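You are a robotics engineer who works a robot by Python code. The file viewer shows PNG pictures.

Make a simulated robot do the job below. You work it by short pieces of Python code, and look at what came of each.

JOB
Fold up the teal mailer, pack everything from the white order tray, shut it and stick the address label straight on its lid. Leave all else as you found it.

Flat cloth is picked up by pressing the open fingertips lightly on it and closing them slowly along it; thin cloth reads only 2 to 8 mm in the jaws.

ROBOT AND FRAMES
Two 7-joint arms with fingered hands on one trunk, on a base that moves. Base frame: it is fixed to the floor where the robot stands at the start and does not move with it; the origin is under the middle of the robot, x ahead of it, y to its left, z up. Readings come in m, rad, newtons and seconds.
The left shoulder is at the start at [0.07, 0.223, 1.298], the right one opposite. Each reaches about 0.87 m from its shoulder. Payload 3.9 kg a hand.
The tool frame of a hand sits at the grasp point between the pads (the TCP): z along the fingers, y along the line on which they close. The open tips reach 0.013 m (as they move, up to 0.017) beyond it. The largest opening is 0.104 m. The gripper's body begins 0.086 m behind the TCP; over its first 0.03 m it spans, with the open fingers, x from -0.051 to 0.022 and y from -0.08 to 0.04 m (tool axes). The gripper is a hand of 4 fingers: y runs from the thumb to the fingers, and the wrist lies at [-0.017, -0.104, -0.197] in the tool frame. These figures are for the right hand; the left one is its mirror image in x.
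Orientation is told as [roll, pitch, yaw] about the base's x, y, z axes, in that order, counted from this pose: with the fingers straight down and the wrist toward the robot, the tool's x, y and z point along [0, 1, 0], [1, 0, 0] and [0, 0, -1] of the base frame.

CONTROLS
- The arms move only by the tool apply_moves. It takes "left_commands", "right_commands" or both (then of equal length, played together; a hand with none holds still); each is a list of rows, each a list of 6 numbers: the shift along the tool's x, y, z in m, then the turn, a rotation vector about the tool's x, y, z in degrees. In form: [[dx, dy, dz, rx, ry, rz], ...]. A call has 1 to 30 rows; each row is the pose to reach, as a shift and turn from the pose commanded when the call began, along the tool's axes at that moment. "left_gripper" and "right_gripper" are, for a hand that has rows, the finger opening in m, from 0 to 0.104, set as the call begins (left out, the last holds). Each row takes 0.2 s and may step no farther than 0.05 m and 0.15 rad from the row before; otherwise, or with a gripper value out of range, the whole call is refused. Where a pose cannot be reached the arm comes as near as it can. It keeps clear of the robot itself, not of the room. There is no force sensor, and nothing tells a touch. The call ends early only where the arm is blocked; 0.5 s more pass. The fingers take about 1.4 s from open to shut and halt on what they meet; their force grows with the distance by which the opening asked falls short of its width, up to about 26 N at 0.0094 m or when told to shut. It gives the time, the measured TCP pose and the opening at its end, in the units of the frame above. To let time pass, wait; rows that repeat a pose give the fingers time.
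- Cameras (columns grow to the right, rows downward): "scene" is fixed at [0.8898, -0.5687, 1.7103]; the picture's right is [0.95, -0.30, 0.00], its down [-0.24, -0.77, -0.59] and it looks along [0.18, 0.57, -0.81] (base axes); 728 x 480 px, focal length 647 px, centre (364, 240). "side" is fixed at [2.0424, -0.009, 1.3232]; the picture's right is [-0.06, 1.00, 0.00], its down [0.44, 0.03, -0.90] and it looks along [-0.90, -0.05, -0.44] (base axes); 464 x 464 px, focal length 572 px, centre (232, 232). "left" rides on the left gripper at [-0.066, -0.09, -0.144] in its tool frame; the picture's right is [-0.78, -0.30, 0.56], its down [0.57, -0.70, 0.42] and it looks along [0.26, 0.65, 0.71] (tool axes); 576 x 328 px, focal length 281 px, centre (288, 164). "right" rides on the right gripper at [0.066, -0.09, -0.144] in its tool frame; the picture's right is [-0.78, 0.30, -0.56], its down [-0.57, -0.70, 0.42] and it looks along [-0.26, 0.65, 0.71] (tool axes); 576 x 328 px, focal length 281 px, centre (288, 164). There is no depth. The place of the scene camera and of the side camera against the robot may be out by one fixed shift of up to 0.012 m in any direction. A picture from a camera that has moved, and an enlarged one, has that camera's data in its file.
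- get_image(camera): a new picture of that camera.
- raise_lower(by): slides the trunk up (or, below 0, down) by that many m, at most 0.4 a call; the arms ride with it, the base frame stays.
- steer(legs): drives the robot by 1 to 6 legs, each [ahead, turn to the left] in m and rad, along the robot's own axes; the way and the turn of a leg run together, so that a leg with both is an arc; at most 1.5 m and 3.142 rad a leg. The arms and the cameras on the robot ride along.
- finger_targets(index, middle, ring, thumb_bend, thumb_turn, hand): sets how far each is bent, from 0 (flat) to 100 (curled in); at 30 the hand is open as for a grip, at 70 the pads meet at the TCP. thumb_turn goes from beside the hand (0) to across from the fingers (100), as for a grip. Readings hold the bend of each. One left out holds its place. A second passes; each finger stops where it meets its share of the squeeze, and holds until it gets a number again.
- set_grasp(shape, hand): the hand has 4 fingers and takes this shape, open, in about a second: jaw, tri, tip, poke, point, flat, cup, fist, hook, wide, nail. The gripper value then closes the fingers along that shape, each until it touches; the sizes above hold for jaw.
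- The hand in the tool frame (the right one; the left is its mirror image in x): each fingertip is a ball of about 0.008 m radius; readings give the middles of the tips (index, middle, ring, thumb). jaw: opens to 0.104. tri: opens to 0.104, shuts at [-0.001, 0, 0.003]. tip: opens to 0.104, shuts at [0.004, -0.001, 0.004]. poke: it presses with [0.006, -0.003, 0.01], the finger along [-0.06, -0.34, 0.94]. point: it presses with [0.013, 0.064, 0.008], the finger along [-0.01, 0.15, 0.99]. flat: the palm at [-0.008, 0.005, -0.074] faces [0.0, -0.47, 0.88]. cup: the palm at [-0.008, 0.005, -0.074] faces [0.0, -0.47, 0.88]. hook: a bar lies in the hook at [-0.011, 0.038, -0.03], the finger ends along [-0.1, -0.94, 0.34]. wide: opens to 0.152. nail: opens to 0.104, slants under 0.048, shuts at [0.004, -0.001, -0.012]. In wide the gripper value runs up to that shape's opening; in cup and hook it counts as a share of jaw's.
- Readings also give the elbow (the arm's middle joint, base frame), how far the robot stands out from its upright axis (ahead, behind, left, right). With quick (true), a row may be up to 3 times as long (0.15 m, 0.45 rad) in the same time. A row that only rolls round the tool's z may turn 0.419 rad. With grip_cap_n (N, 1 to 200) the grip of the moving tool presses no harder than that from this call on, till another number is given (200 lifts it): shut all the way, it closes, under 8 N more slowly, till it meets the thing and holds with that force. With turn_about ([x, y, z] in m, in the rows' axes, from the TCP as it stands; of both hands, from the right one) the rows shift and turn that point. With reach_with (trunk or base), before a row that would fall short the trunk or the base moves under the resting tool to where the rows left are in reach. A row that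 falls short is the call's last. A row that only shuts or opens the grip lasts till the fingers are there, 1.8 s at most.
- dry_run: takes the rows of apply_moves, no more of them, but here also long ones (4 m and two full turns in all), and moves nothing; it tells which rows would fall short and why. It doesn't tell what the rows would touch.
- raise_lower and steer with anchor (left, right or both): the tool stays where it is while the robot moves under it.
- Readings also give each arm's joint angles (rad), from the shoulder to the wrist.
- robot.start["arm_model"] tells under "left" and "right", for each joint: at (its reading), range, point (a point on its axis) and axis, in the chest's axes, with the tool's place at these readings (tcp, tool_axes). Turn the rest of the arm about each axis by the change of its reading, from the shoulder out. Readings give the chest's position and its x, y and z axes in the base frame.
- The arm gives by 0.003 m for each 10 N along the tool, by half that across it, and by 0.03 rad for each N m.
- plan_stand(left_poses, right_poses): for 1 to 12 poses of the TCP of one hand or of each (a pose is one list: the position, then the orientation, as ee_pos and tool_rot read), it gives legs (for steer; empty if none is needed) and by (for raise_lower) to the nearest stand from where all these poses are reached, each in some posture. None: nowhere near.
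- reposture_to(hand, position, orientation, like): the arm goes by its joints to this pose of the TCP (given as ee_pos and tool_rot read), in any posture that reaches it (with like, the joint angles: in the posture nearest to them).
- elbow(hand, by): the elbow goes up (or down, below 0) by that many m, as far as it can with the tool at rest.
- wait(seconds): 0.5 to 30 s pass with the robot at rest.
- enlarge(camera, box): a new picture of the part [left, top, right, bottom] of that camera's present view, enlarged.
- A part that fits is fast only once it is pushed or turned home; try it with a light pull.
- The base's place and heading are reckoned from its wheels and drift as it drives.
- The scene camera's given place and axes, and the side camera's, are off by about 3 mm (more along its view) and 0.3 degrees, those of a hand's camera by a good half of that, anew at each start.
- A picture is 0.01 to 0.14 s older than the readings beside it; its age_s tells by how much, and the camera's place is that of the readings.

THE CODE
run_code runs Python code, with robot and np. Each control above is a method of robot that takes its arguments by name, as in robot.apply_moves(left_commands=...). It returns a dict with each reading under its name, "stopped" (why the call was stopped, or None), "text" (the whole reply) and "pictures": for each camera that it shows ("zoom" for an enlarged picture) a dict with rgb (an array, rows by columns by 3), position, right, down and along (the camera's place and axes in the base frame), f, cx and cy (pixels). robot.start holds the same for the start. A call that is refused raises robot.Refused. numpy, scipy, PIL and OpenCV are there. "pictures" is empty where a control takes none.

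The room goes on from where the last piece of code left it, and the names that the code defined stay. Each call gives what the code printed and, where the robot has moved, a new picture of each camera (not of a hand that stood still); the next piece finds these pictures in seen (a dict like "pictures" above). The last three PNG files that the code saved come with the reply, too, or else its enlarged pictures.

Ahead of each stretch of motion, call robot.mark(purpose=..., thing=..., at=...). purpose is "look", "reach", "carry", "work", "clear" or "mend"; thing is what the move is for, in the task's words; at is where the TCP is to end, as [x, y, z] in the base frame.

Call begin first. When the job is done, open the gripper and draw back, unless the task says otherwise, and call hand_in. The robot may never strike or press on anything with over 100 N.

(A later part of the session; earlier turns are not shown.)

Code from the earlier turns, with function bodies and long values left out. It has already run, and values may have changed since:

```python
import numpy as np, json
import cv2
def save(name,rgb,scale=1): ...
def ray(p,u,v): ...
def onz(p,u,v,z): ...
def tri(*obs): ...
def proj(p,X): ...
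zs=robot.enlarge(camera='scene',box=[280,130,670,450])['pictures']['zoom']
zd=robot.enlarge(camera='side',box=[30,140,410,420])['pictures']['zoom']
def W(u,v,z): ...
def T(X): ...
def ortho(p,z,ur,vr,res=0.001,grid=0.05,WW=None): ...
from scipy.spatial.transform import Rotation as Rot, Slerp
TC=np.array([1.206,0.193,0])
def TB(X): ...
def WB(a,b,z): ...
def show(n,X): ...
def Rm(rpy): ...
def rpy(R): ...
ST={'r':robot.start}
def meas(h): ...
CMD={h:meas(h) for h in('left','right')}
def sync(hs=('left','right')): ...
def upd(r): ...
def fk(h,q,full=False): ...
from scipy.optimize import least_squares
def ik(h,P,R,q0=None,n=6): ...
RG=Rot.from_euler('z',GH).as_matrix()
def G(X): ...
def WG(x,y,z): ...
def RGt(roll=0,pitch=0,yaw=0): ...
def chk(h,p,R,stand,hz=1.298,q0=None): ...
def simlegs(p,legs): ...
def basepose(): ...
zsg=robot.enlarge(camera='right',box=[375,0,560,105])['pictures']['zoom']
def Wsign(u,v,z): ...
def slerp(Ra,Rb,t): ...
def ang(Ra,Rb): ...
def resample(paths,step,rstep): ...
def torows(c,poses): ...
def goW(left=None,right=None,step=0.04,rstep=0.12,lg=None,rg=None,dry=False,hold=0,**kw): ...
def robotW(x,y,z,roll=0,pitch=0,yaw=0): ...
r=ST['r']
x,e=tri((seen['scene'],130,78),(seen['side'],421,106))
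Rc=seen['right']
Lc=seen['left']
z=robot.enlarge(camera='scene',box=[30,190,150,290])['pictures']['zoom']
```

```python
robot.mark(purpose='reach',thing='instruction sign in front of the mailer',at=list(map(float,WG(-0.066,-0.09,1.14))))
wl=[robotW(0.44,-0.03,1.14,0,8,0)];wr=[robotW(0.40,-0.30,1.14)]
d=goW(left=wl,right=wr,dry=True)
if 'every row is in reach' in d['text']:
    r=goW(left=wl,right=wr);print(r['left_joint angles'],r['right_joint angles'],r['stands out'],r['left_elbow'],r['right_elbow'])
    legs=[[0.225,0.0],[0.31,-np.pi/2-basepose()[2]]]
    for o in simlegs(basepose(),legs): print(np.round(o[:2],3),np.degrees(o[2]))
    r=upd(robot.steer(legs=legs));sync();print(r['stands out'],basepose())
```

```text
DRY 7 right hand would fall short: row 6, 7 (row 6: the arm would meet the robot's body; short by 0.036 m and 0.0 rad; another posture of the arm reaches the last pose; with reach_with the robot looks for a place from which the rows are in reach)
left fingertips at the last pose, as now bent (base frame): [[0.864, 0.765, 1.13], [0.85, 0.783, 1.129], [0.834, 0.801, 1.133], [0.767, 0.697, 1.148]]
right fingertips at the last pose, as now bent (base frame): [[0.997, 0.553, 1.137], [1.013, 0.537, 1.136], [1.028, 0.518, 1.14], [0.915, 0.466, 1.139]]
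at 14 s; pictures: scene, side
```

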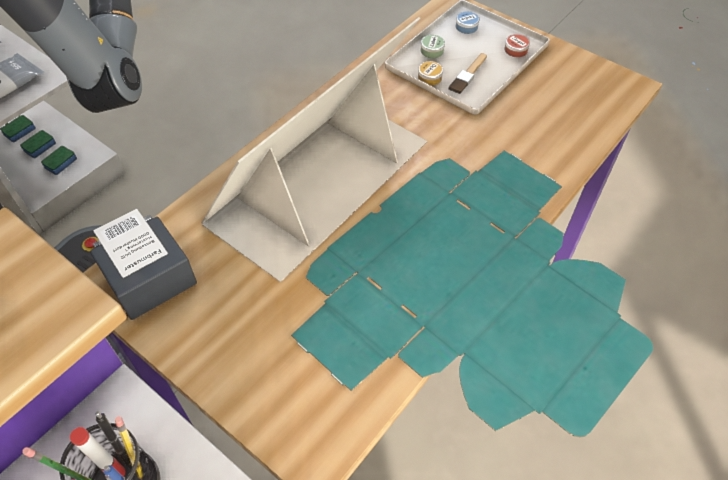

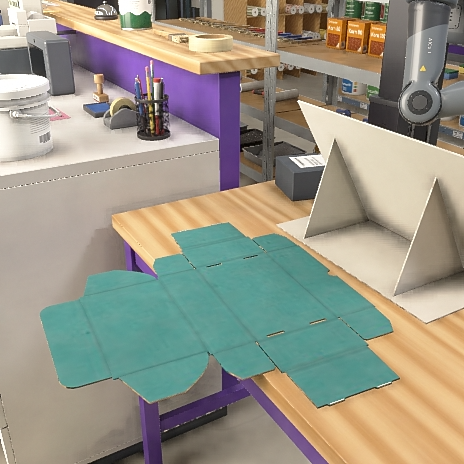

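```python
r=upd(robot.raise_lower(by=0.165));sync();print(r['left_ee_pos'],r['right_ee_pos'],r['stands out'])
legs=[[0.225,0.0],[0.31,-np.pi/2-basepose()[2]]]
for o in simlegs(basepose(),legs): print(np.round(o[:2],3),np.degrees(o[2]))
r=upd(robot.steer(legs=legs));sync();print(r['stands out'],basepose());print(r['text'])
```

```text
[0.7262, 0.9314, 1.1295] [0.9356, 0.6966, 1.1447] [0.581, 0.242, 0.34, 0.363]
[-0.243  0.675] 7.409186572340774
[-0.037  0.494] -90.0
[0.58, 0.242, 0.34, 0.362] (np.float64(-0.035920553885486844), np.float64(0.494343315731648), np.float64(-1.5006852994181004))
time: 22.3
left_ee_pos: [1.3463, 0.2945, 1.1321]
left_tool_rot: [0.0, 0.0, -0.919]
left_finger_gap: 0.1041
left_shape: jaw
left_bend: [30.0, 30.0, 30.0, 30.0, 98.0]
left_fingertips: [[-0.012, 0.059, 0.0032], [0.0106, 0.0596, 0.0039], [0.0346, 0.0601, 0.0006], [0.0004, -0.0604, 0.0012]]
left_joint angles: [-0.016, 0.216, -0.36, 2.162, -0.054, -1.473, 0.415]
left_elbow: [1.1779, 0.6802, 1.1784]
right_ee_pos: [1.0989, 0.1004, 1.1465]
right_tool_rot: [0.001, 0.0, -0.918]
right_finger_gap: 0.1036
right_shape: jaw
right_bend: [30.0, 30.0, 30.0, 30.0, 98.0]
right_fingertips: [[0.0123, 0.059, 0.0021], [-0.0114, 0.0599, 0.0041], [-0.035, 0.0604, 0.0], [0.0001, -0.0594, 0.0008]]
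right_joint angles: [0.082, 0.297, -0.492, 2.159, -0.049, -1.534, 0.59]
right_elbow: [0.7441, 0.309, 1.1893]
trunk travel left (down, up): [-0.917, 0.023]
robot x, y, heading: [0.9032, 0.5854, -0.916]
stands out: [0.58, 0.242, 0.34, 0.362]
chest position: [0.9012, 0.5839, 1.4625]
chest axes: [[0.6075, -0.7943, 0.0003], [0.7943, 0.6075, -0.0004], [0.0001, 0.0005, 1.0]]
cut short: leg 2
at 22 s; pictures: scene, right, left, side
```

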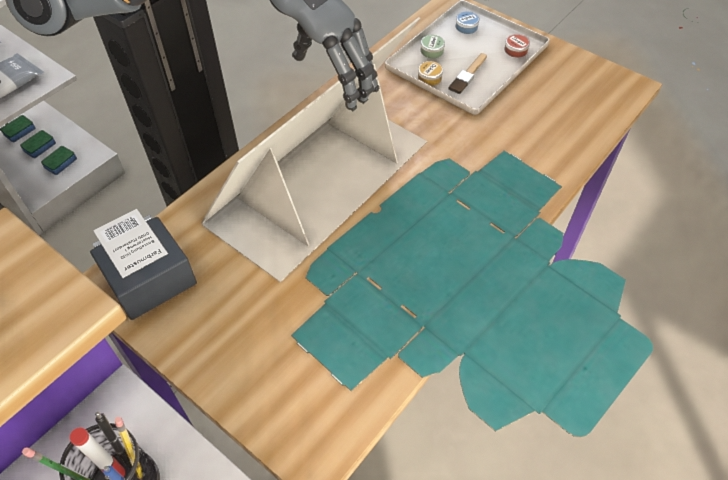

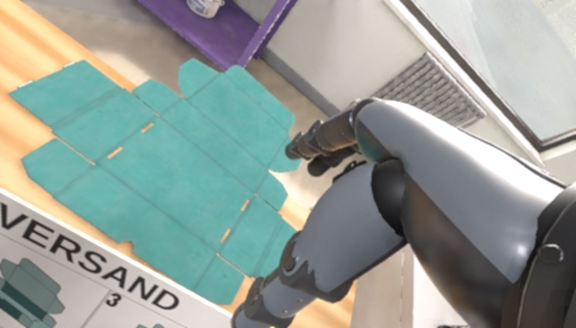

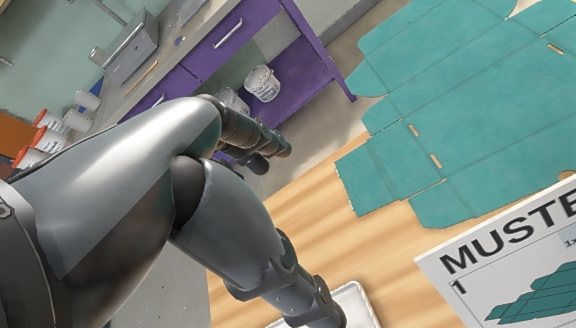

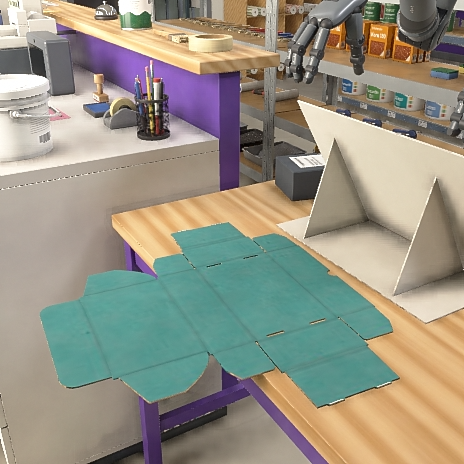

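```python
zr=robot.enlarge(camera='right',box=[0,40,320,320])['pictures']['zoom']
zl2=robot.enlarge(camera='left',box=[320,0,576,260])['pictures']['zoom']
def WGuv(u,v,z): return WG(v,-u,z)   # picture: right = -y, up = +x
save('a.png',ortho(zr,0.803,(-0.25,0.45),(-0.05,0.55),0.0007,0.05,WGuv))
save('b.png',ortho(zl2,0.803,(-0.25,0.45),(-0.05,0.55),0.0007,0.05,WGuv))
save('c.png',ortho(zs,0.803,(-0.25,0.45),(-0.05,0.55),0.0007,0.05,WGuv))
```

```text
at 22 s; pictures: a.png, b.png, c.png
```

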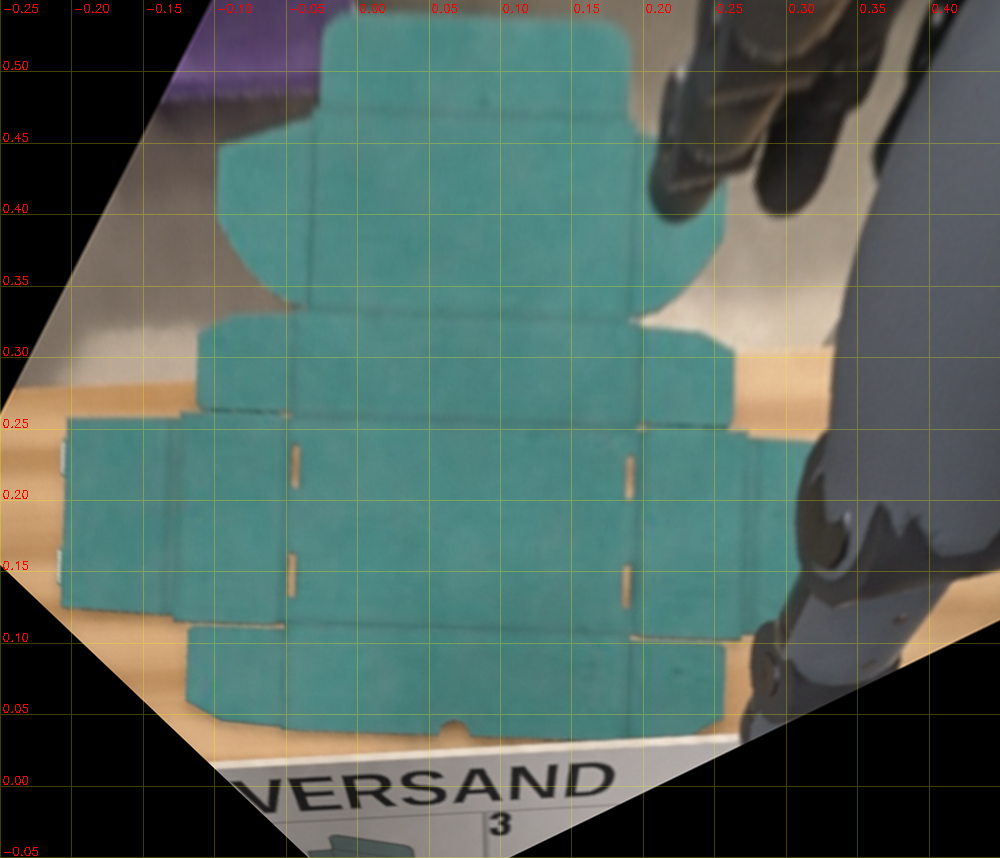

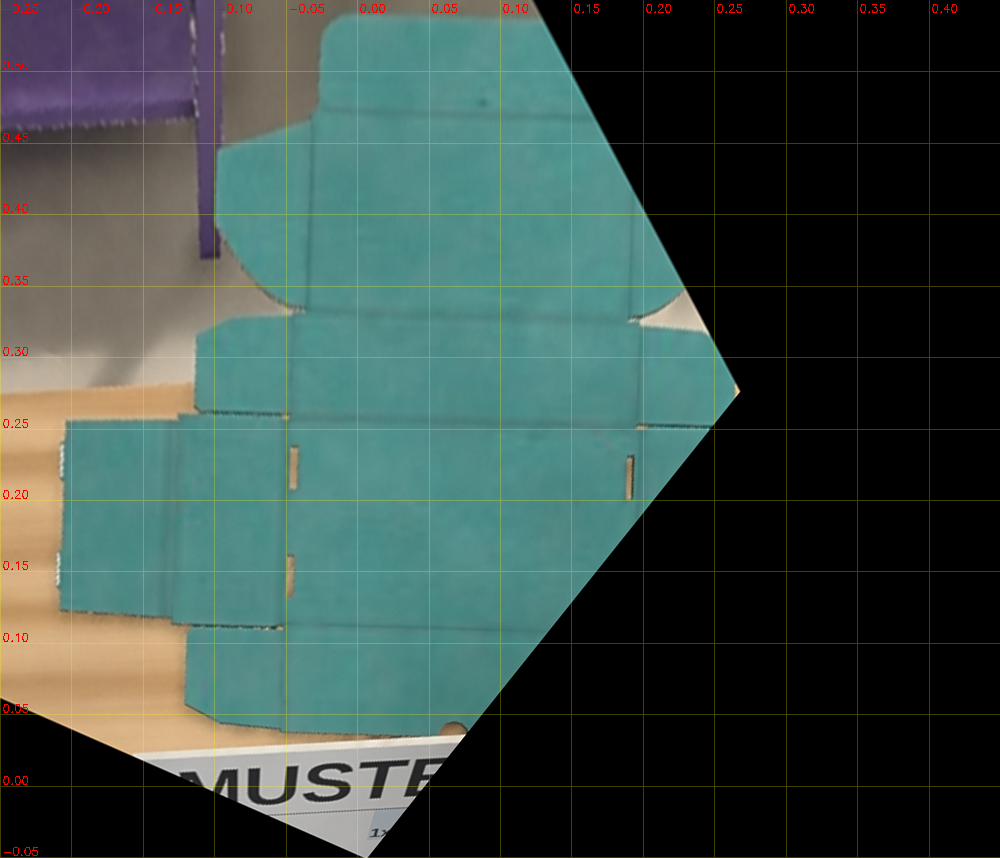

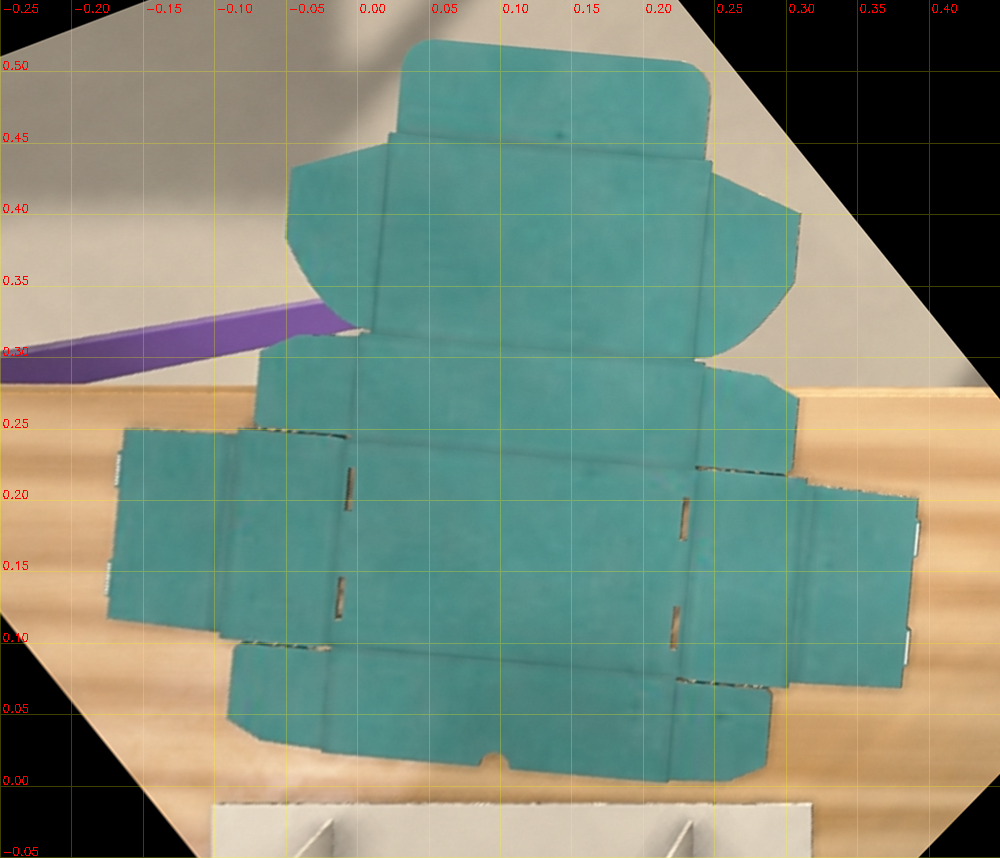

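```python
def px2G(px,py): return np.array([0.55-py*0.0007,-(-0.25+px*0.0007)])
A=np.array([px2G(*p) for p in [(350,489),(340,598),(685,519),(675,628),(125,429),(108,617),(559,135),(494,757)]])
B=np.array([px2G(*p) for p in [(294.5,467),(290.5,576.5),(630,477),(626,586),(67,419),(61,608),(483,102),(454,724)]])
def rigid2(A,B):
    ca,cb=A.mean(0),B.mean(0);H=(A-ca).T@(B-cb);th=np.arctan2(H[0,1]-H[1,0],H[0,0]+H[1,1])
    R=np.array([[np.cos(th),-np.sin(th)],[np.sin(th),np.cos(th)]]);return th,cb-R@ca,R
th,t2,R2=rigid2(A,B);print(np.degrees(th),t2,((A@R2.T+t2)-B).round(4))
Rd=Rot.from_euler('z',th).as_matrix()
OD={'R':RG@Rd,'t':TC+RG@np.r_[t2,0]}      # table frame -> odometry frame
def g2o(P,R=None):
    p=OD['R']@np.array(P,float)+OD['t'];return p if R is None else (p,OD['R']@R)
def o2g(P,R=None):
    p=OD['R'].T@(np.array(P,float)-OD['t']);return p if R is None else (p,OD['R'].T@R)
FIX={'scene':(np.eye(3),np.zeros(3)),'side':(np.eye(3),np.zeros(3))}
def cam(p,name):
    q=dict(p)
    if name in FIX:
        dR,dt=FIX[name];q['position']=G(p['position'])+dt
        for k in('right','down','along'):q[k]=dR@RG.T@np.array(p[k])
    else:
        q['position']=o2g(p['position'])
        for k in('right','down','along'):q[k]=OD['R'].T@np.array(p[k])
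    return q
def pic(name,box=None):
    if box is None: return cam(robot.get_image(camera=name)['pictures'][name],name)
    return cam(robot.enlarge(camera=name,box=[int(b) for b in box])['pictures']['zoom'],name)
def gm(h): return o2g(*meas(h))
def gc(h): return o2g(*CMD[h])
def go(left=None,right=None,**kw):
    return goW(left=None if left is None else [g2o(*w) for w in left],right=None if right is None else [g2o(*w) for w in right],**kw)
def mark(p,thing,at): robot.mark(purpose=p,thing=thing,at=[float(v) for v in g2o(at)])
def stand():
    x,y,h=ST['r']['robot x, y, heading'];p=o2g([x,y,0]);return p[0],p[1],np.degrees(h-np.arctan2(OD['R'][1,0],OD['R'][0,0]))
print(stand(),gm('left')[0],gm('right')[0])
# ---- box model (flat layout, X to the lid, Y left)
HX,HY,HW=0.0723,0.1218,0.0753
def panels():
    Pn={}
    Pn['base']=(None,None,[(-HX,-HY),(HX,-HY),(HX,HY),(-HX,HY)])
    Pn['F']=('base',((-HX,0),(0,1)),[(-HX,-HY),(-HX,HY),(-HX-HW,HY),(-HX-HW,0.011),(-HX-HW+0.01,0),(-HX-HW,-0.011),(-HX-HW,-HY)])
    Pn['B']=('base',((HX,0),(0,-1)),[(HX,-HY),(HX,HY),(HX+HW,HY),(HX+HW,-HY)])
    x0=HX+HW;x1=x0+0.141
    Pn['lid']=('B',((x0,0),(0,-1)),[(x0,-0.113),(x0,0.113),(x1,0.113),(x1,-0.113)])
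    Pn['tuck']=('lid',((x1,0),(0,-1)),[(x1,-0.1085),(x1,0.1085),(x1+0.048,0.1085),(x1+0.062,0.103),(x1+0.068,0.088),(x1+0.068,-0.088),(x1+0.062,-0.103),(x1+0.048,-0.1085)])
    for s,n in((1,'L'),(-1,'R')):
        for k,w in((-1,'F'),(1,'B')):
            Pn['e'+w+n]=(w,((0,s*HY),(s,0)),[(k*(HX+0.003),s*HY),(k*(HX+0.003),s*(HY+0.068)),(k*(HX+0.057),s*(HY+0.068)),(k*(HX+0.070),s*(HY+0.043)),(k*(HX+0.0725),s*HY)])
        y1=HY+0.076;y2=y1+0.0087;y3=y2+0.072
        Pn['o'+n]=('base',((0,s*HY),(s,0)),[(-0.0735,s*HY),(0.0735,s*HY),(0.0735,s*y1),(-0.0735,s*y1)])
        Pn['s'+n]=('o'+n,((0,s*y1),(s,0)),[(-0.07,s*y1),(0.07,s*y1),(0.07,s*y2),(-0.07,s*y2)])
        Pn['i'+n]=('s'+n,((0,s*y2),(s,0)),[(-0.069,s*y2),(0.069,s*y2),(0.0665,s*y3),(0.051,s*y3),(0.051,s*(y3+0.0036)),(0.026,s*(y3+0.0036)),(0.026,s*y3),(-0.026,s*y3),(-0.026,s*(y3+0.0036)),(-0.051,s*(y3+0.0036)),(-0.051,s*y3),(-0.0665,s*y3)])
        Pn['d'+n]=('lid',((0,s*0.113),(s,0)),[(x0+0.002,s*0.113),(x0+0.006,s*0.13),(x0+0.025,s*0.155),(x0+0.062,s*0.179),(x0+0.11,s*0.179),(x0+0.133,s*0.113)])
    return Pn
PN=panels();ZT=0.800;TK=0.003
BOX={'x':0.163,'y':-0.107,'yaw':-5.0,'z':0,'pitch':0,'roll':0}
for k in PN:
    if k!='base':BOX[k]=0.0
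def boxT(b=None):
    b=b or BOX;Tm={};M=np.eye(4);M[:3,:3]=Rot.from_euler('xyz',[b['roll'],b['pitch'],b['yaw']],degrees=True).as_matrix();M[:3,3]=[b['x'],b['y'],ZT+b['z']];Tm['base']=M
    for k,(par,hg,_) in PN.items():
        if par is None:continue
        p=np.array([*hg[0],TK/2]);R=Rot.from_rotvec(np.array([*hg[1],0])*np.radians(b[k])).as_matrix();H=np.eye(4);H[:3,:3]=R;H[:3,3]=p-R@p;Tm[k]=Tm[par]@H
    return Tm
def bp(k,x,y,z=TK,b=None): return (boxT(b)[k]@np.array([x,y,z,1]))[:3]
def overlay(p,b=None,sc=1.5,pts=(),zz=TK/2,col=(255,60,0),only=None):
    im=cv2.resize(np.ascontiguousarray(p['rgb']).astype(np.uint8),None,fx=sc,fy=sc,interpolation=cv2.INTER_CUBIC);Tm=boxT(b)
    for k,(_,_,poly) in PN.items():
        if only is not None and k not in only: continue
        X=[(Tm[k]@np.array([x,y,zz,1]))[:3] for x,y in poly]
        if min((x-p['position'])@p['along'] for x in X)<0.02:continue
        q=np.array([proj(p,x)*sc-0.5 for x in X]);cv2.polylines(im,[(q*16).astype(np.int32)],True,col,1,cv2.LINE_AA,4)
    for X in pts:
        q=proj(p,X)*sc-0.5;cv2.circle(im,(int(q[0]),int(q[1])),3,(255,0,255),1,cv2.LINE_AA)
    return im
c=A[:4].mean(0);BOX['x'],BOX['y']=c;d=A[0]+A[1]-A[2]-A[3];BOX['yaw']=np.degrees(np.arctan2(d[1],d[0]))-90;print(c,BOX['yaw'])
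save('a.png',overlay(cam(zs,'scene'),zz=TK));save('b.png',overlay(cam(zd,'side'),sc=2,zz=TK));save('c.png',overlay(cam(zr,'right'),sc=2,zz=TK))
```

```text
3.3010201761400237 [0.0165 0.0269] [[ 0.0005  0.    ]
 [ 0.0005 -0.0002]
 [-0.     -0.0005]
 [-0.0003 -0.0007]
 [-0.0003  0.0004]
 [-0.0001  0.0005]
 [ 0.0008  0.0002]
 [-0.0011  0.0002]]
(np.float64(-0.5136013336276776), np.float64(-0.03330745187723873), np.float64(0.7160457898765671)) [-0.0152  0.1472  1.1321] [-0.008  -0.1671  1.1465]
[ 0.1591 -0.1087] -5.117314849972644
at 22 s; pictures: a.png, b.png, c.png
```

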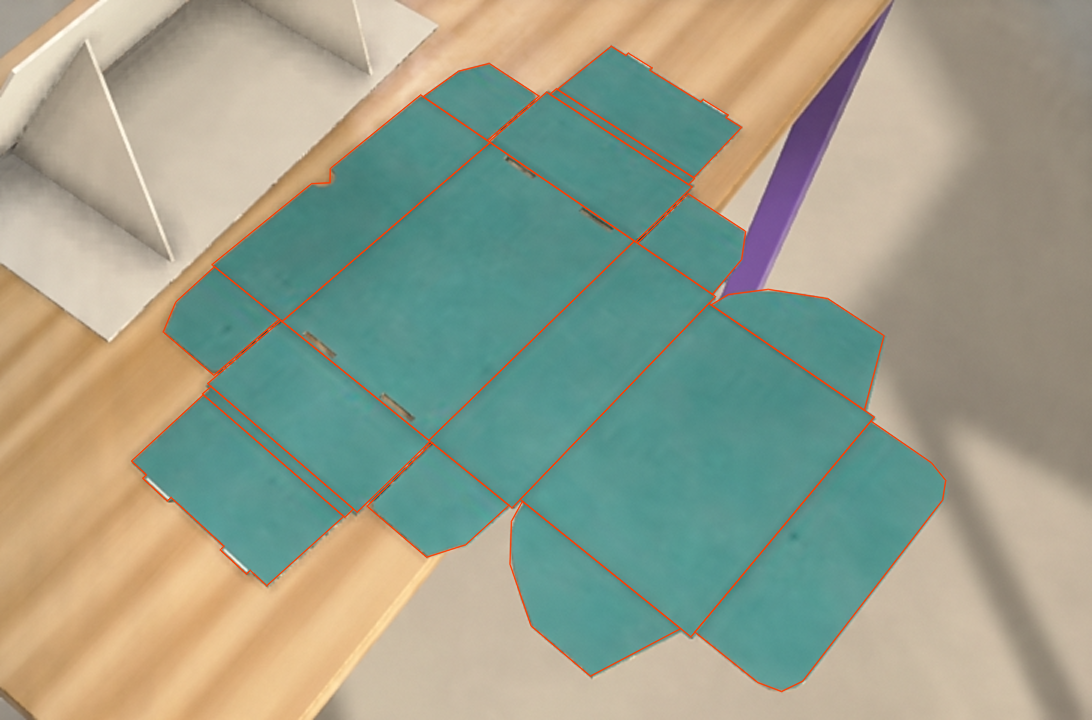

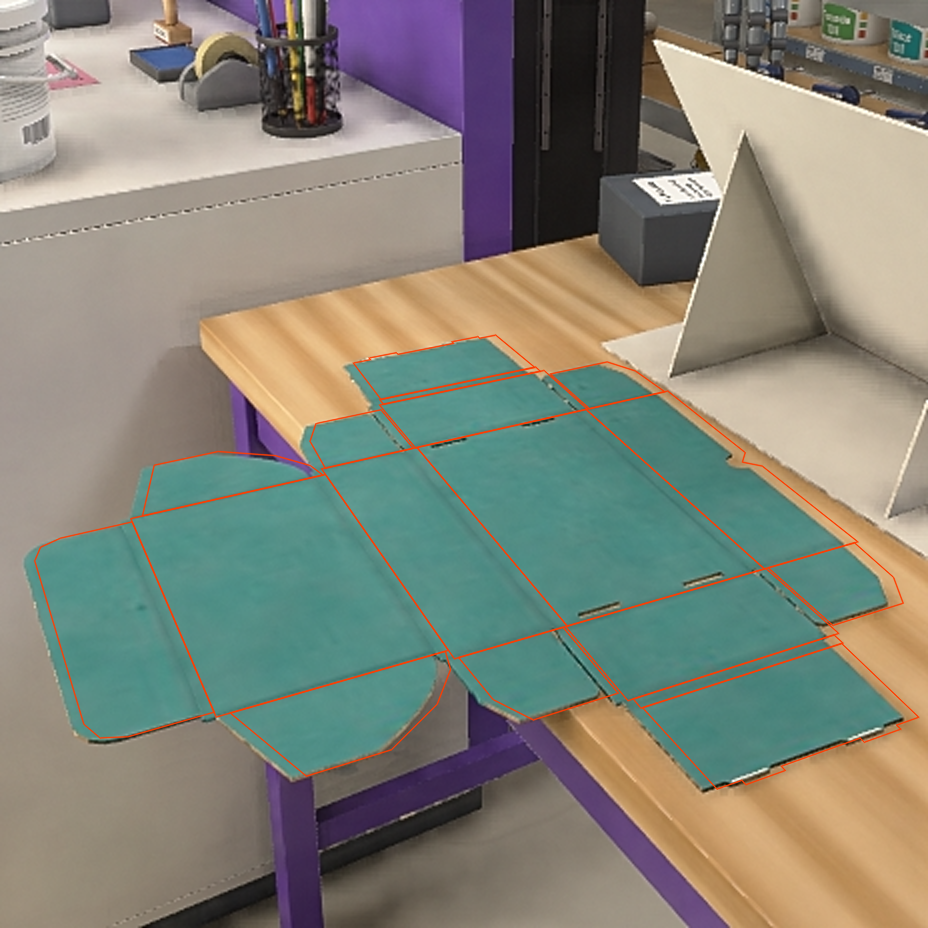

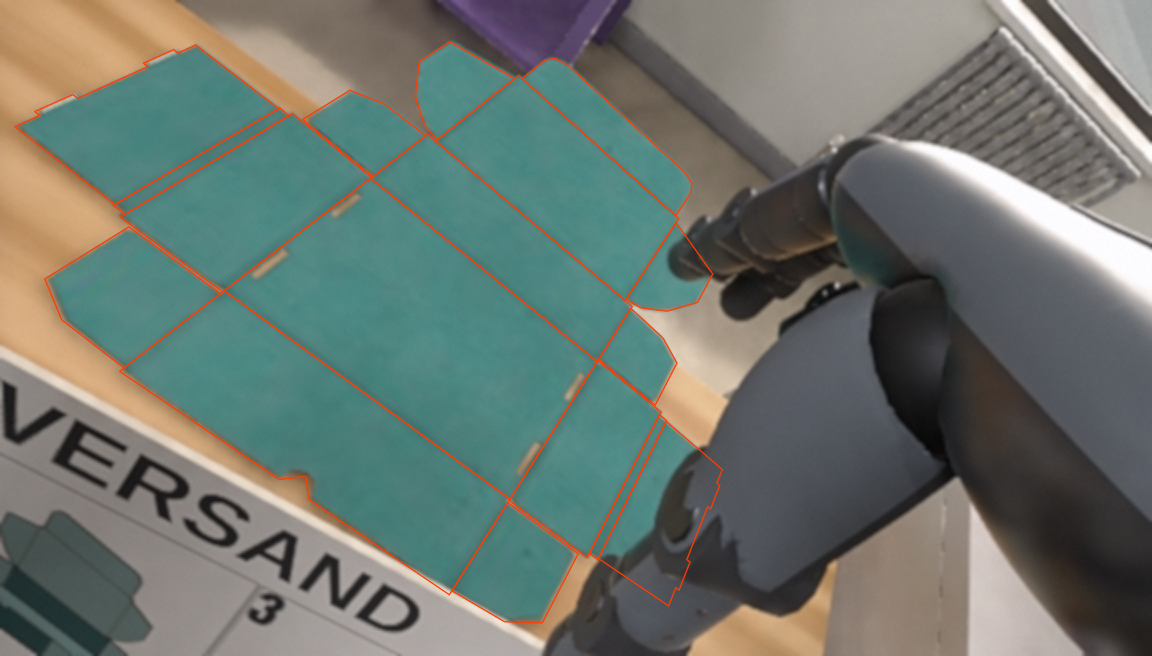

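```python
def tips(h):
    P,R=gm(h);return np.array([P+R@np.array(t) for t in ST['r'][h+'_fingertips']])
def drawtips(p,hs=('left','right'),sc=1.5,im=None):
    if im is None: im=cv2.resize(np.ascontiguousarray(p['rgb']).astype(np.uint8),None,fx=sc,fy=sc,interpolation=cv2.INTER_CUBIC)
    for h in hs:
        for X in tips(h):
            dd=(X-p['position'])@p['along']
            if dd<0.02: continue
            q=proj(p,X)*sc-0.5
            if np.abs(q).max()<5000: cv2.circle(im,(int(q[0]*16),int(q[1]*16)),int(0.008/dd*p['f']*sc*16),(255,0,255),1,cv2.LINE_AA,4)
    return im
f1=pic('scene',[265,0,415,115]);f2=pic('side',[270,0,380,110])
save('a.png',drawtips(f1));save('b.png',drawtips(f2,sc=2))
print([proj(f1,X)*1.5 for X in tips('right')]);print([proj(f2,X)*2 for X in tips('right')])
Sg=cam(seen['scene'],'scene')
for xx in(-0.62,-0.58,-0.54,-0.5):
    o,d=ray(Sg,151,14);a=o+d*(xx-o[0])/d[0];o,d=ray(Sg,182,8);b=o+d*(xx-o[0])/d[0];print(xx,a,b,(a+b)/2)
```

```text
[array([758.7267, 536.696 ]), array([692.3632, 605.4153]), array([622.788 , 652.0847]), array([298.5132, 339.5841])]
[array([365.5271, 649.4374]), array([285.2285, 639.9619]), array([211.5164, 599.1614]), array([792.8384, 574.6323])]
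-0.62 [-0.62   -0.0472  0.9078] [-0.62    0.03    0.8816] [-0.62   -0.0086  0.8947]
-0.58 [-0.58   -0.0707  0.9375] [-0.58    0.0035  0.9123] [-0.58   -0.0336  0.9249]
-0.54 [-0.54   -0.0943  0.9672] [-0.54   -0.0229  0.9429] [-0.54   -0.0586  0.9551]
-0.5 [-0.5    -0.1179  0.9969] [-0.5    -0.0493  0.9736] [-0.5    -0.0836  0.9853]
at 22 s; pictures: a.png, b.png
```

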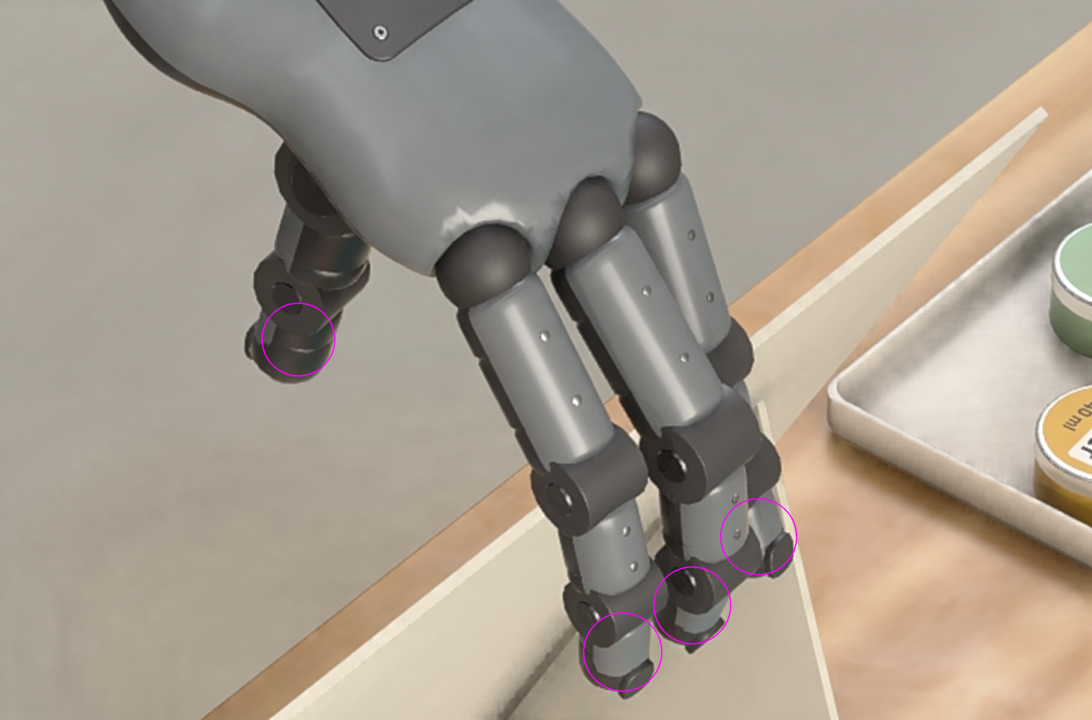

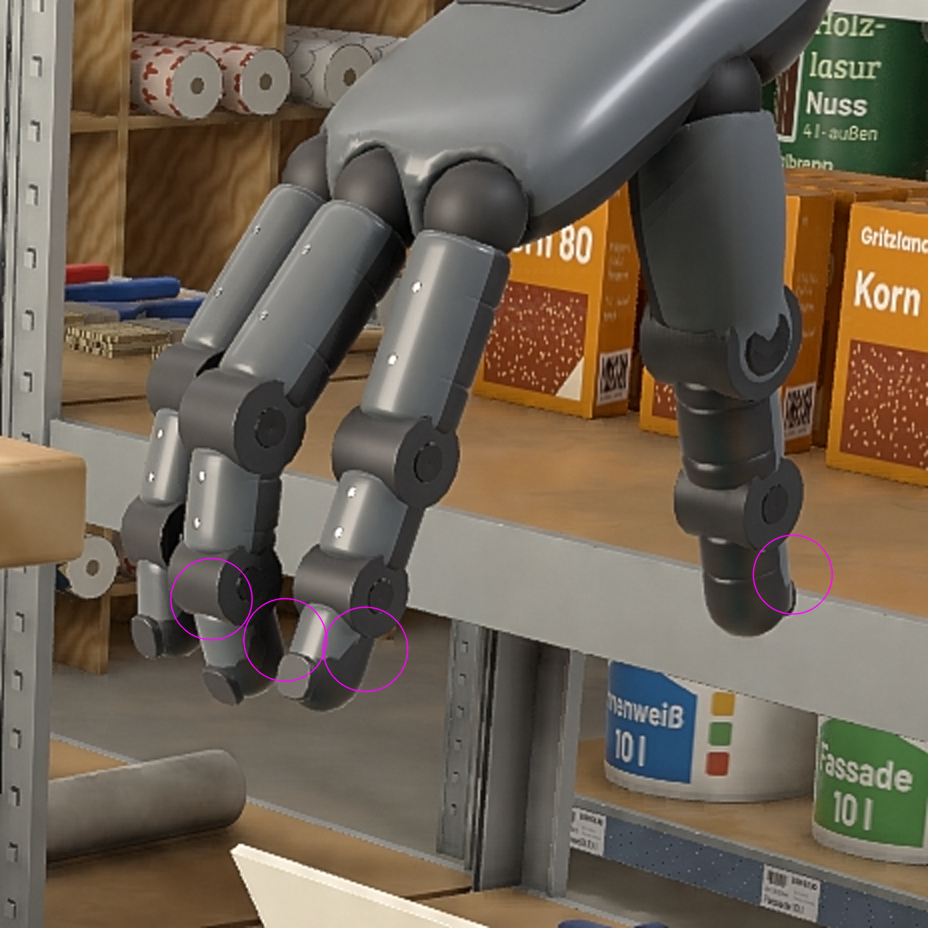

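```python
feat=[(-0.0385,-0.1176),(0.0385,-0.1176),(-0.0385,0.1176),(0.0385,0.1176),(-0.0665,-0.2785),(0.0665,-0.2785),(-0.0665,0.2785),(0.0665,0.2785)]
Xf=[bp('base',x,y) for x,y in feat]
tr=tips('right')
def fitcam(name,obs):
    def f(x):
        FIX[name]=(Rot.from_rotvec(x[:3]).as_matrix(),x[3:]);res=[]
        for p,X,uv,sig in obs:
            c=cam(p,name);res+=list((proj(c,X)-uv)*((X-c['position'])@c['along'])/c['f']/sig)
        return np.r_[res,x[:3]/0.008,x[3:]/0.012]
    s=least_squares(f,np.zeros(6));r=f(s.x);print(name,s.x,np.abs(r[:-6]).max())
raw1=robot.enlarge(camera='scene',box=[265,0,415,115])['pictures']['zoom'];raw2=robot.enlarge(camera='side',box=[270,0,380,110])['pictures']['zoom']
sidepx=[(538,423),(448,442),(703,579),(599,609),(485,338),(345,364),(903,718),(702,790)]
fitcam('side',[(zd,X,np.array(p)/2+0.25,0.001) for X,p in zip(Xf,sidepx)]+[(raw2,X,np.array(p)/2,0.001) for X,p in zip(tr,[(325,670),(243,660),(170,620),(749,593)])])
zsg0=cam(zs,'scene')
fitcam('scene',[(zs,X,proj(zsg0,X),0.001) for X in Xf]+[(raw1,tr[2],np.array((618,655))/1.5,0.001),(raw1,tr[3],np.array((291,345))/1.5,0.001)])
Sg=pic('scene');Dg=pic('side');Lg=pic('left');Rg=pic('right')
print('sign top -y',tri((Sg,238,159),(Dg,200+344*264/928,353*264/928)))
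print('sign top +y',tri((Sg,419,18),(Lg,414,256)))
print('foot',onz(Sg,203,224,0.803),onz(Sg,279,280,0.803),onz(Sg,427,141,0.803))
save('a.png',overlay(cam(zd,'side'),sc=2,zz=TK))
st=(-0.44,-0.033)
for hz in(1.46,1.40):
  for pit in (10,20,30):
    R=RGt(0,pit,0);print(hz,pit)
    q=chk('left',[-0.066,-0.108,1.045],R,st,hz);q=chk('left',[0.204,0.45,1.045],R,st,hz,q0=q)
```

```text
side [ 0.0007  0.0031 -0.0032 -0.0011  0.0055  0.0033] 1.4663047096812867
scene [-0.0021  0.003   0.0005  0.0034  0.0016  0.0012] 0.6368837415739674
sign top -y (array([-0.0537, -0.3162,  1.0673]), np.float64(0.0020451818184146933))
sign top +y (array([-0.0518,  0.1008,  1.0662]), np.float64(0.0010776685454971546))
foot [-0.2046 -0.3148  0.803 ] [-0.0176 -0.3165  0.803 ] [-0.0141  0.1027  0.803 ]
1.46 10
left [-0.066 -0.108  1.045] err 0.0000 q [-0.07 -0.08 -0.99  1.81 -0.48 -1.55  0.89] elbow [-0.37  0.14  1.17] reach 0.420
left [0.204 0.45  1.045] err 0.0001 q [ 0.54  0.65 -0.08  0.99  0.7  -1.11 -0.14] elbow [-0.19  0.35  1.28] reach 0.604
1.46 20
left [-0.066 -0.108  1.045] err 0.0000 q [-0.01 -0.15 -0.9   1.77 -0.33 -1.68  0.82] elbow [-0.35  0.12  1.18] reach 0.438
left [0.204 0.45  1.045] err 0.0002 q [ 0.77  0.63 -0.18  0.67  0.72 -1.19 -0.2 ] elbow [-0.14  0.33  1.32] reach 0.630
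1.46 30
left [-0.066 -0.108  1.045] err 0.0000 q [ 0.07 -0.22 -0.8   1.69 -0.2  -1.8   0.78] elbow [-0.33  0.11  1.18] reach 0.461
left [0.204 0.45  1.045] err 0.0122 q [ 1.05  0.71 -1.08  0.37  1.48 -1.1  -0.19] elbow [-0.11  0.31  1.38] reach 0.644
1.4 10
left [-0.066 -0.108  1.045] err 0.0000 q [-0.01 -0.12 -1.    1.93 -0.47 -1.72  0.84] elbow [-0.36  0.13  1.12] reach 0.394
left [0.204 0.45  1.045] err 0.0001 q [ 0.54  0.65  0.02  1.13  0.65 -1.28 -0.12] elbow [-0.19  0.35  1.23] reach 0.586
1.4 20
left [-0.066 -0.108  1.045] err 0.0000 q [ 0.05 -0.19 -0.9   1.87 -0.32 -1.85  0.8 ] elbow [-0.34  0.11  1.12] reach 0.414
left [0.204 0.45  1.045] err 0.0001 q [ 0.73  0.65 -0.06  0.87  0.64 -1.38 -0.16] elbow [-0.15  0.34  1.26] reach 0.614
1.4 30
left [-0.066 -0.108  1.045] err 0.0002 q [ 0.37  0.04 -0.93  1.88  0.23 -1.98  1.11] elbow [-0.25  0.17  1.13] reach 0.435
left [0.204 0.45  1.045] err 0.0017 q [ 1.08  0.73 -0.81  0.4   1.24 -1.28 -0.19] elbow [-0.1   0.31  1.34] reach 0.643
at 22 s; pictures: a.png
```

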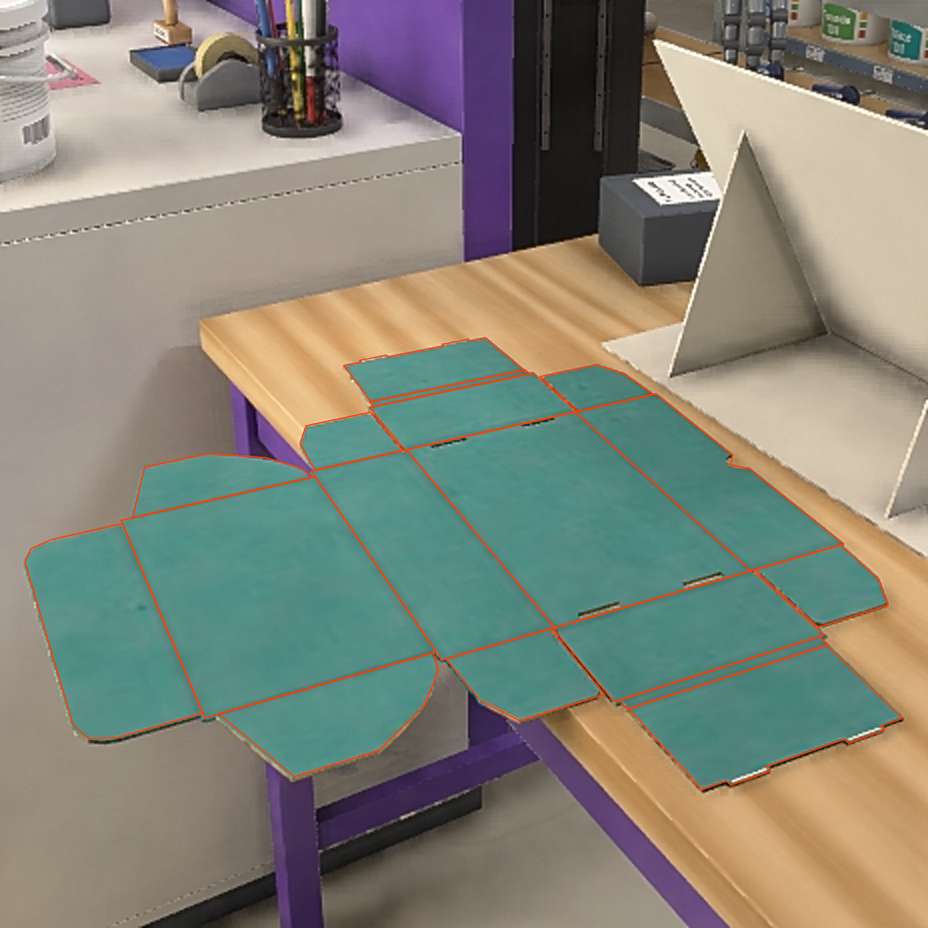

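```python
def tell(hs=('left','right')):
    r=ST['r']
    for h in hs:
        P,R=gm(h);Pc,Rc=gc(h)
        print(h,'P',P,'rpy',np.degrees(rpy(R)).round(1),'err mm',((P-Pc)*1000).round(1),'gap',r[h+'_finger_gap'],'bend',r[h+'_bend'],'q',np.round(r[h+'_joint angles'],2),'elb',o2g(r[h+'_elbow']).round(2))
    print('t',r['time'],'chest z',r['chest position'][2])
Rs=RGt(0,22,0);Ps=np.array([-0.0705,-0.107,1.036])
wl=[(Ps-Rs[:,2]*0.085+[0,0.03,0],Rs),(Ps-Rs[:,2]*0.05,Rs),(Ps,Rs)]
Pr=np.array([-0.03,-0.37,1.15]);wr=[(Pr,RGt()),(Pr,RGt()),(Pr,RGt())]
d=go(left=wl,right=wr,dry=True)
if 'every row is in reach' in d['text']:
    mark('reach','instruction sign, to set it aside',Ps)
    go(left=wl,right=wr,step=[0.04,0.03,0.02],lg=0.07);tell()
    go(left=[(Ps,Rs)],lg=0.0,grip_cap_n=14);tell(['left'])
```

```text
DRY 9 every row is in reach
left fingertips at the last pose, as now bent (base frame): [[1.133, 0.136, 1.011], [1.152, 0.149, 1.009], [1.172, 0.162, 1.013], [1.077, 0.231, 1.057]]
right fingertips at the last pose, as now bent (base frame): [[0.968, -0.043, 1.147], [0.95, -0.058, 1.146], [0.931, -0.072, 1.15], [0.887, 0.045, 1.149]]
left P [-0.0693 -0.1057  1.0356] rpy [ 0. 22.  0.] err mm [ 1.2  1.3 -0.4] gap 0.0711 bend [43.0, 43.0, 43.0, 42.0, 99.0] q [ 0.57  0.22 -1.1   1.67  0.36 -1.6   1.25] elb [-0.27  0.21  1.23]
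right P [-0.0302 -0.3686  1.1503] rpy [0.2 0.  0.2] err mm [-0.2  1.4  0.3] gap 0.1036 bend [30.0, 30.0, 30.0, 30.0, 98.0] q [-0.15  0.51  0.04  2.24  0.41 -1.4   0.25] elb [-0.46 -0.4   1.21]
t 24.7 chest z 1.4626
left P [-0.0694 -0.1059  1.0357] rpy [ 0.  22.  -0.1] err mm [ 1.1  1.1 -0.3] gap 0.0 bend [70.0, 71.0, 70.0, 69.0, 100.0] q [ 0.57  0.22 -1.1   1.67  0.36 -1.6   1.25] elb [-0.27  0.21  1.23]
t 27.6 chest z 1.4638
at 28 s; pictures: scene, right, left, side
```

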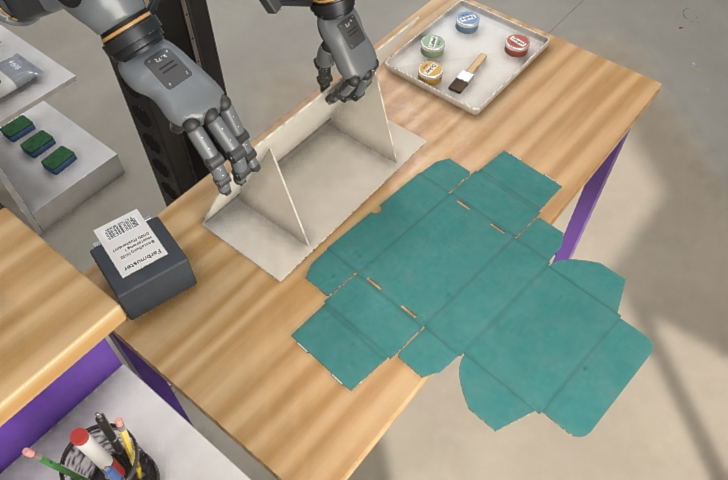

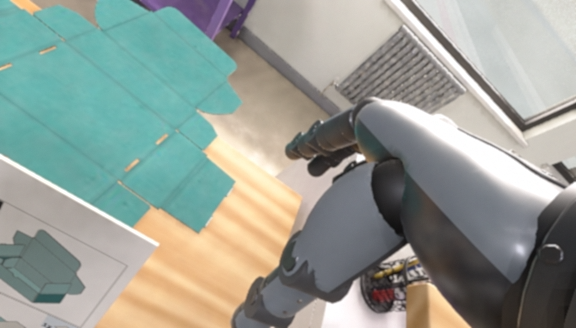

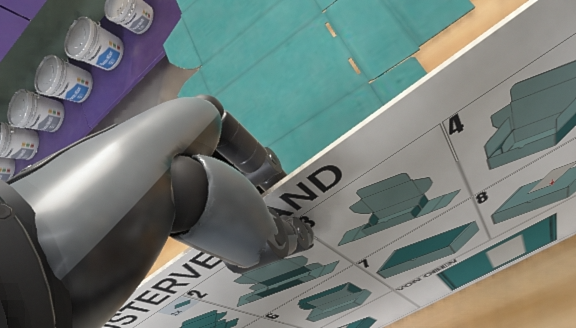

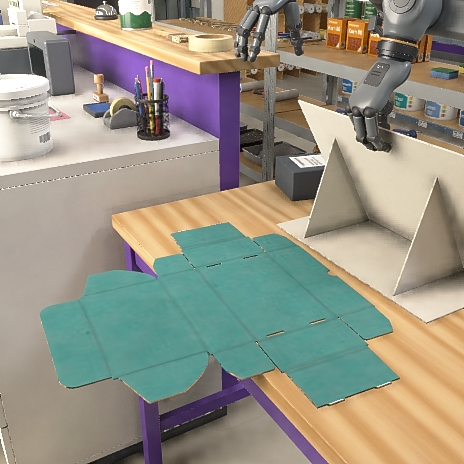

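```python
a0=pic('side',[270,80,464,330]);print(ST['r']['left_fingertips'])
mark('carry','instruction sign, to set it aside',Ps+[0,0,0.012])
go(left=[(Ps+[0,0,0.012],Rs)],step=0.006);tell(['left']);print(ST['r']['left_fingertips'])
a1=pic('side',[270,80,464,330])
save('a.png',np.hstack([a0['rgb'],a1['rgb']]),1.5)
save('b.png',np.clip(np.abs(a0['rgb'].astype(int)-a1['rgb'])*3,0,255),1.5)
```

```text
[[-0.0068, 0.0038, 0.0045], [0.0114, 0.0053, 0.0045], [0.0302, 0.0047, 0.0017], [-0.0001, -0.0109, 0.003]]
left P [-0.0711 -0.1059  1.0467] rpy [-0.1 22.  -0.1] err mm [-0.6  1.1 -1.3] gap 0.0 bend [70.0, 71.0, 71.0, 69.0, 100.0] q [ 0.58  0.22 -1.09  1.7   0.36 -1.63  1.25] elb [-0.27  0.21  1.23]
t 28.5 chest z 1.4638
[[-0.0068, 0.0038, 0.0045], [0.0113, 0.0033, 0.0036], [0.0301, 0.0033, 0.001], [0.0001, -0.0095, 0.0027]]
at 29 s; pictures: scene, left, side, a.png, b.png
```

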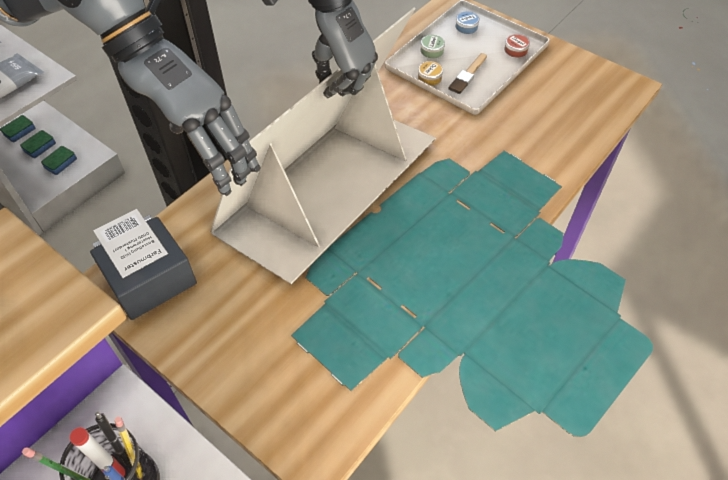

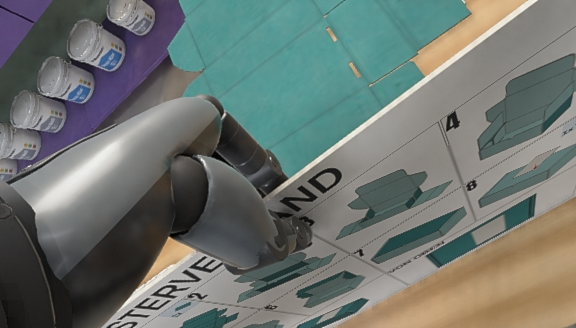

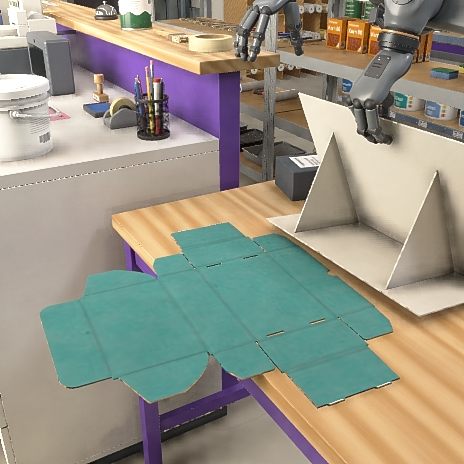

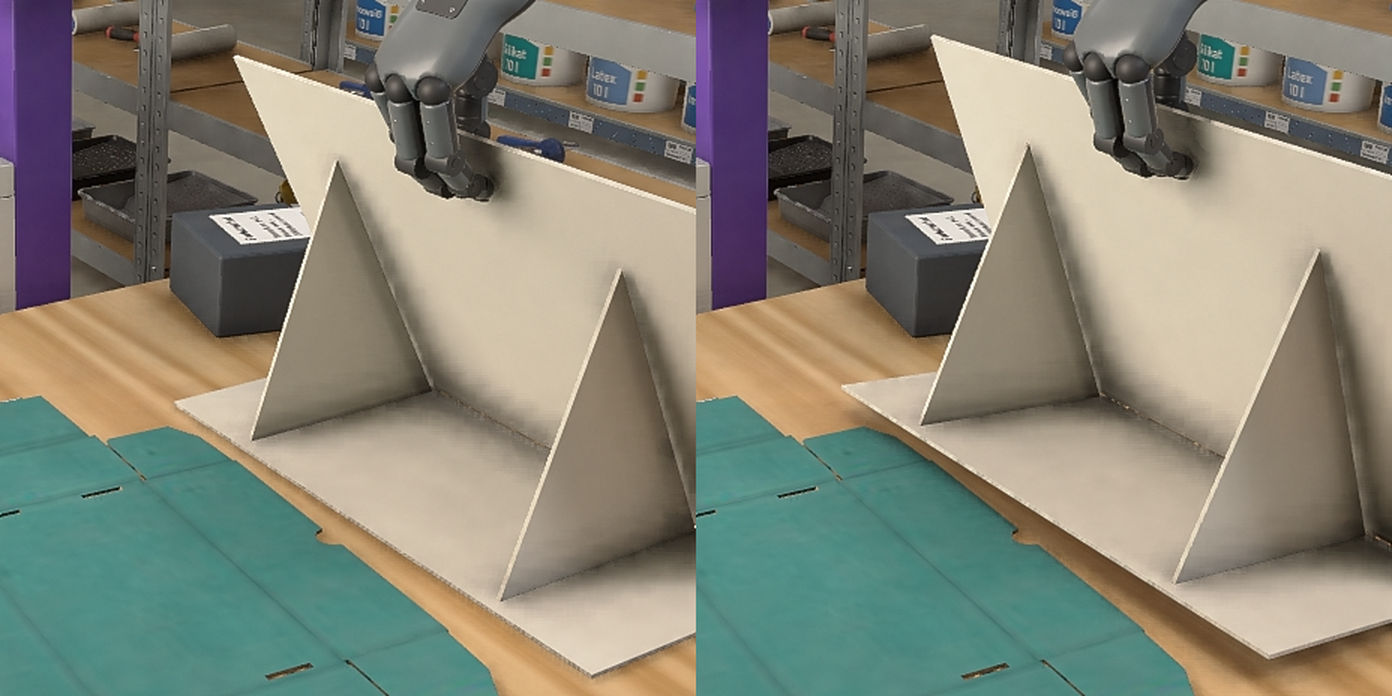

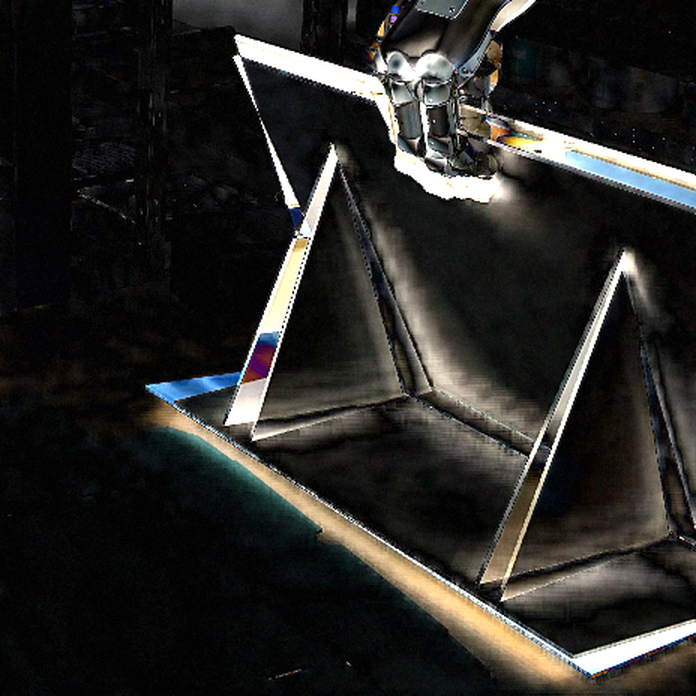

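```python
mark('carry','instruction sign, to the free end of the table',[0.2,0.48,1.04])
go(left=[(np.array([-0.0705,-0.107,1.07]),Rs),(np.array([-0.07,-0.05,1.145]),RGt(0,18,0))],step=[0.012,0.025],lg=0.0,grip_cap_n=200);tell(['left'])
r=upd(robot.steer(legs=[[0.12,0.0]]));sync();print(stand());tell()
```

```text
left P [-0.0704 -0.0489  1.1456] rpy [-0.1 18.1  0.1] err mm [-0.4  1.1  0.6] gap 0.0 bend [69.0, 71.0, 71.0, 69.0, 100.0] q [ 0.57  0.37 -0.95  2.04  0.4  -1.85  1.21] elb [-0.26  0.25  1.24]
t 30.2 chest z 1.464
(np.float64(-0.39283923299328216), np.float64(-0.0349822803365595), np.float64(0.3722711127980729))
left P [ 0.0507 -0.0482  1.1442] rpy [-0.  17.9  0.1] err mm [0. 0. 0.] gap 0.0 bend [69.0, 71.0, 71.0, 69.0, 100.0] q [ 0.57  0.37 -0.95  2.04  0.4  -1.85  1.21] elb [-0.14  0.26  1.24]
right P [ 0.0903 -0.3694  1.1494] rpy [0.2 0.1 0.2] err mm [0. 0. 0.] gap 0.1036 bend [30.0, 30.0, 30.0, 30.0, 98.0] q [-0.15  0.5   0.04  2.24  0.41 -1.4   0.25] elb [-0.34 -0.4   1.21]
t 32.0 chest z 1.4643
at 32 s; pictures: scene, right, left, side
```

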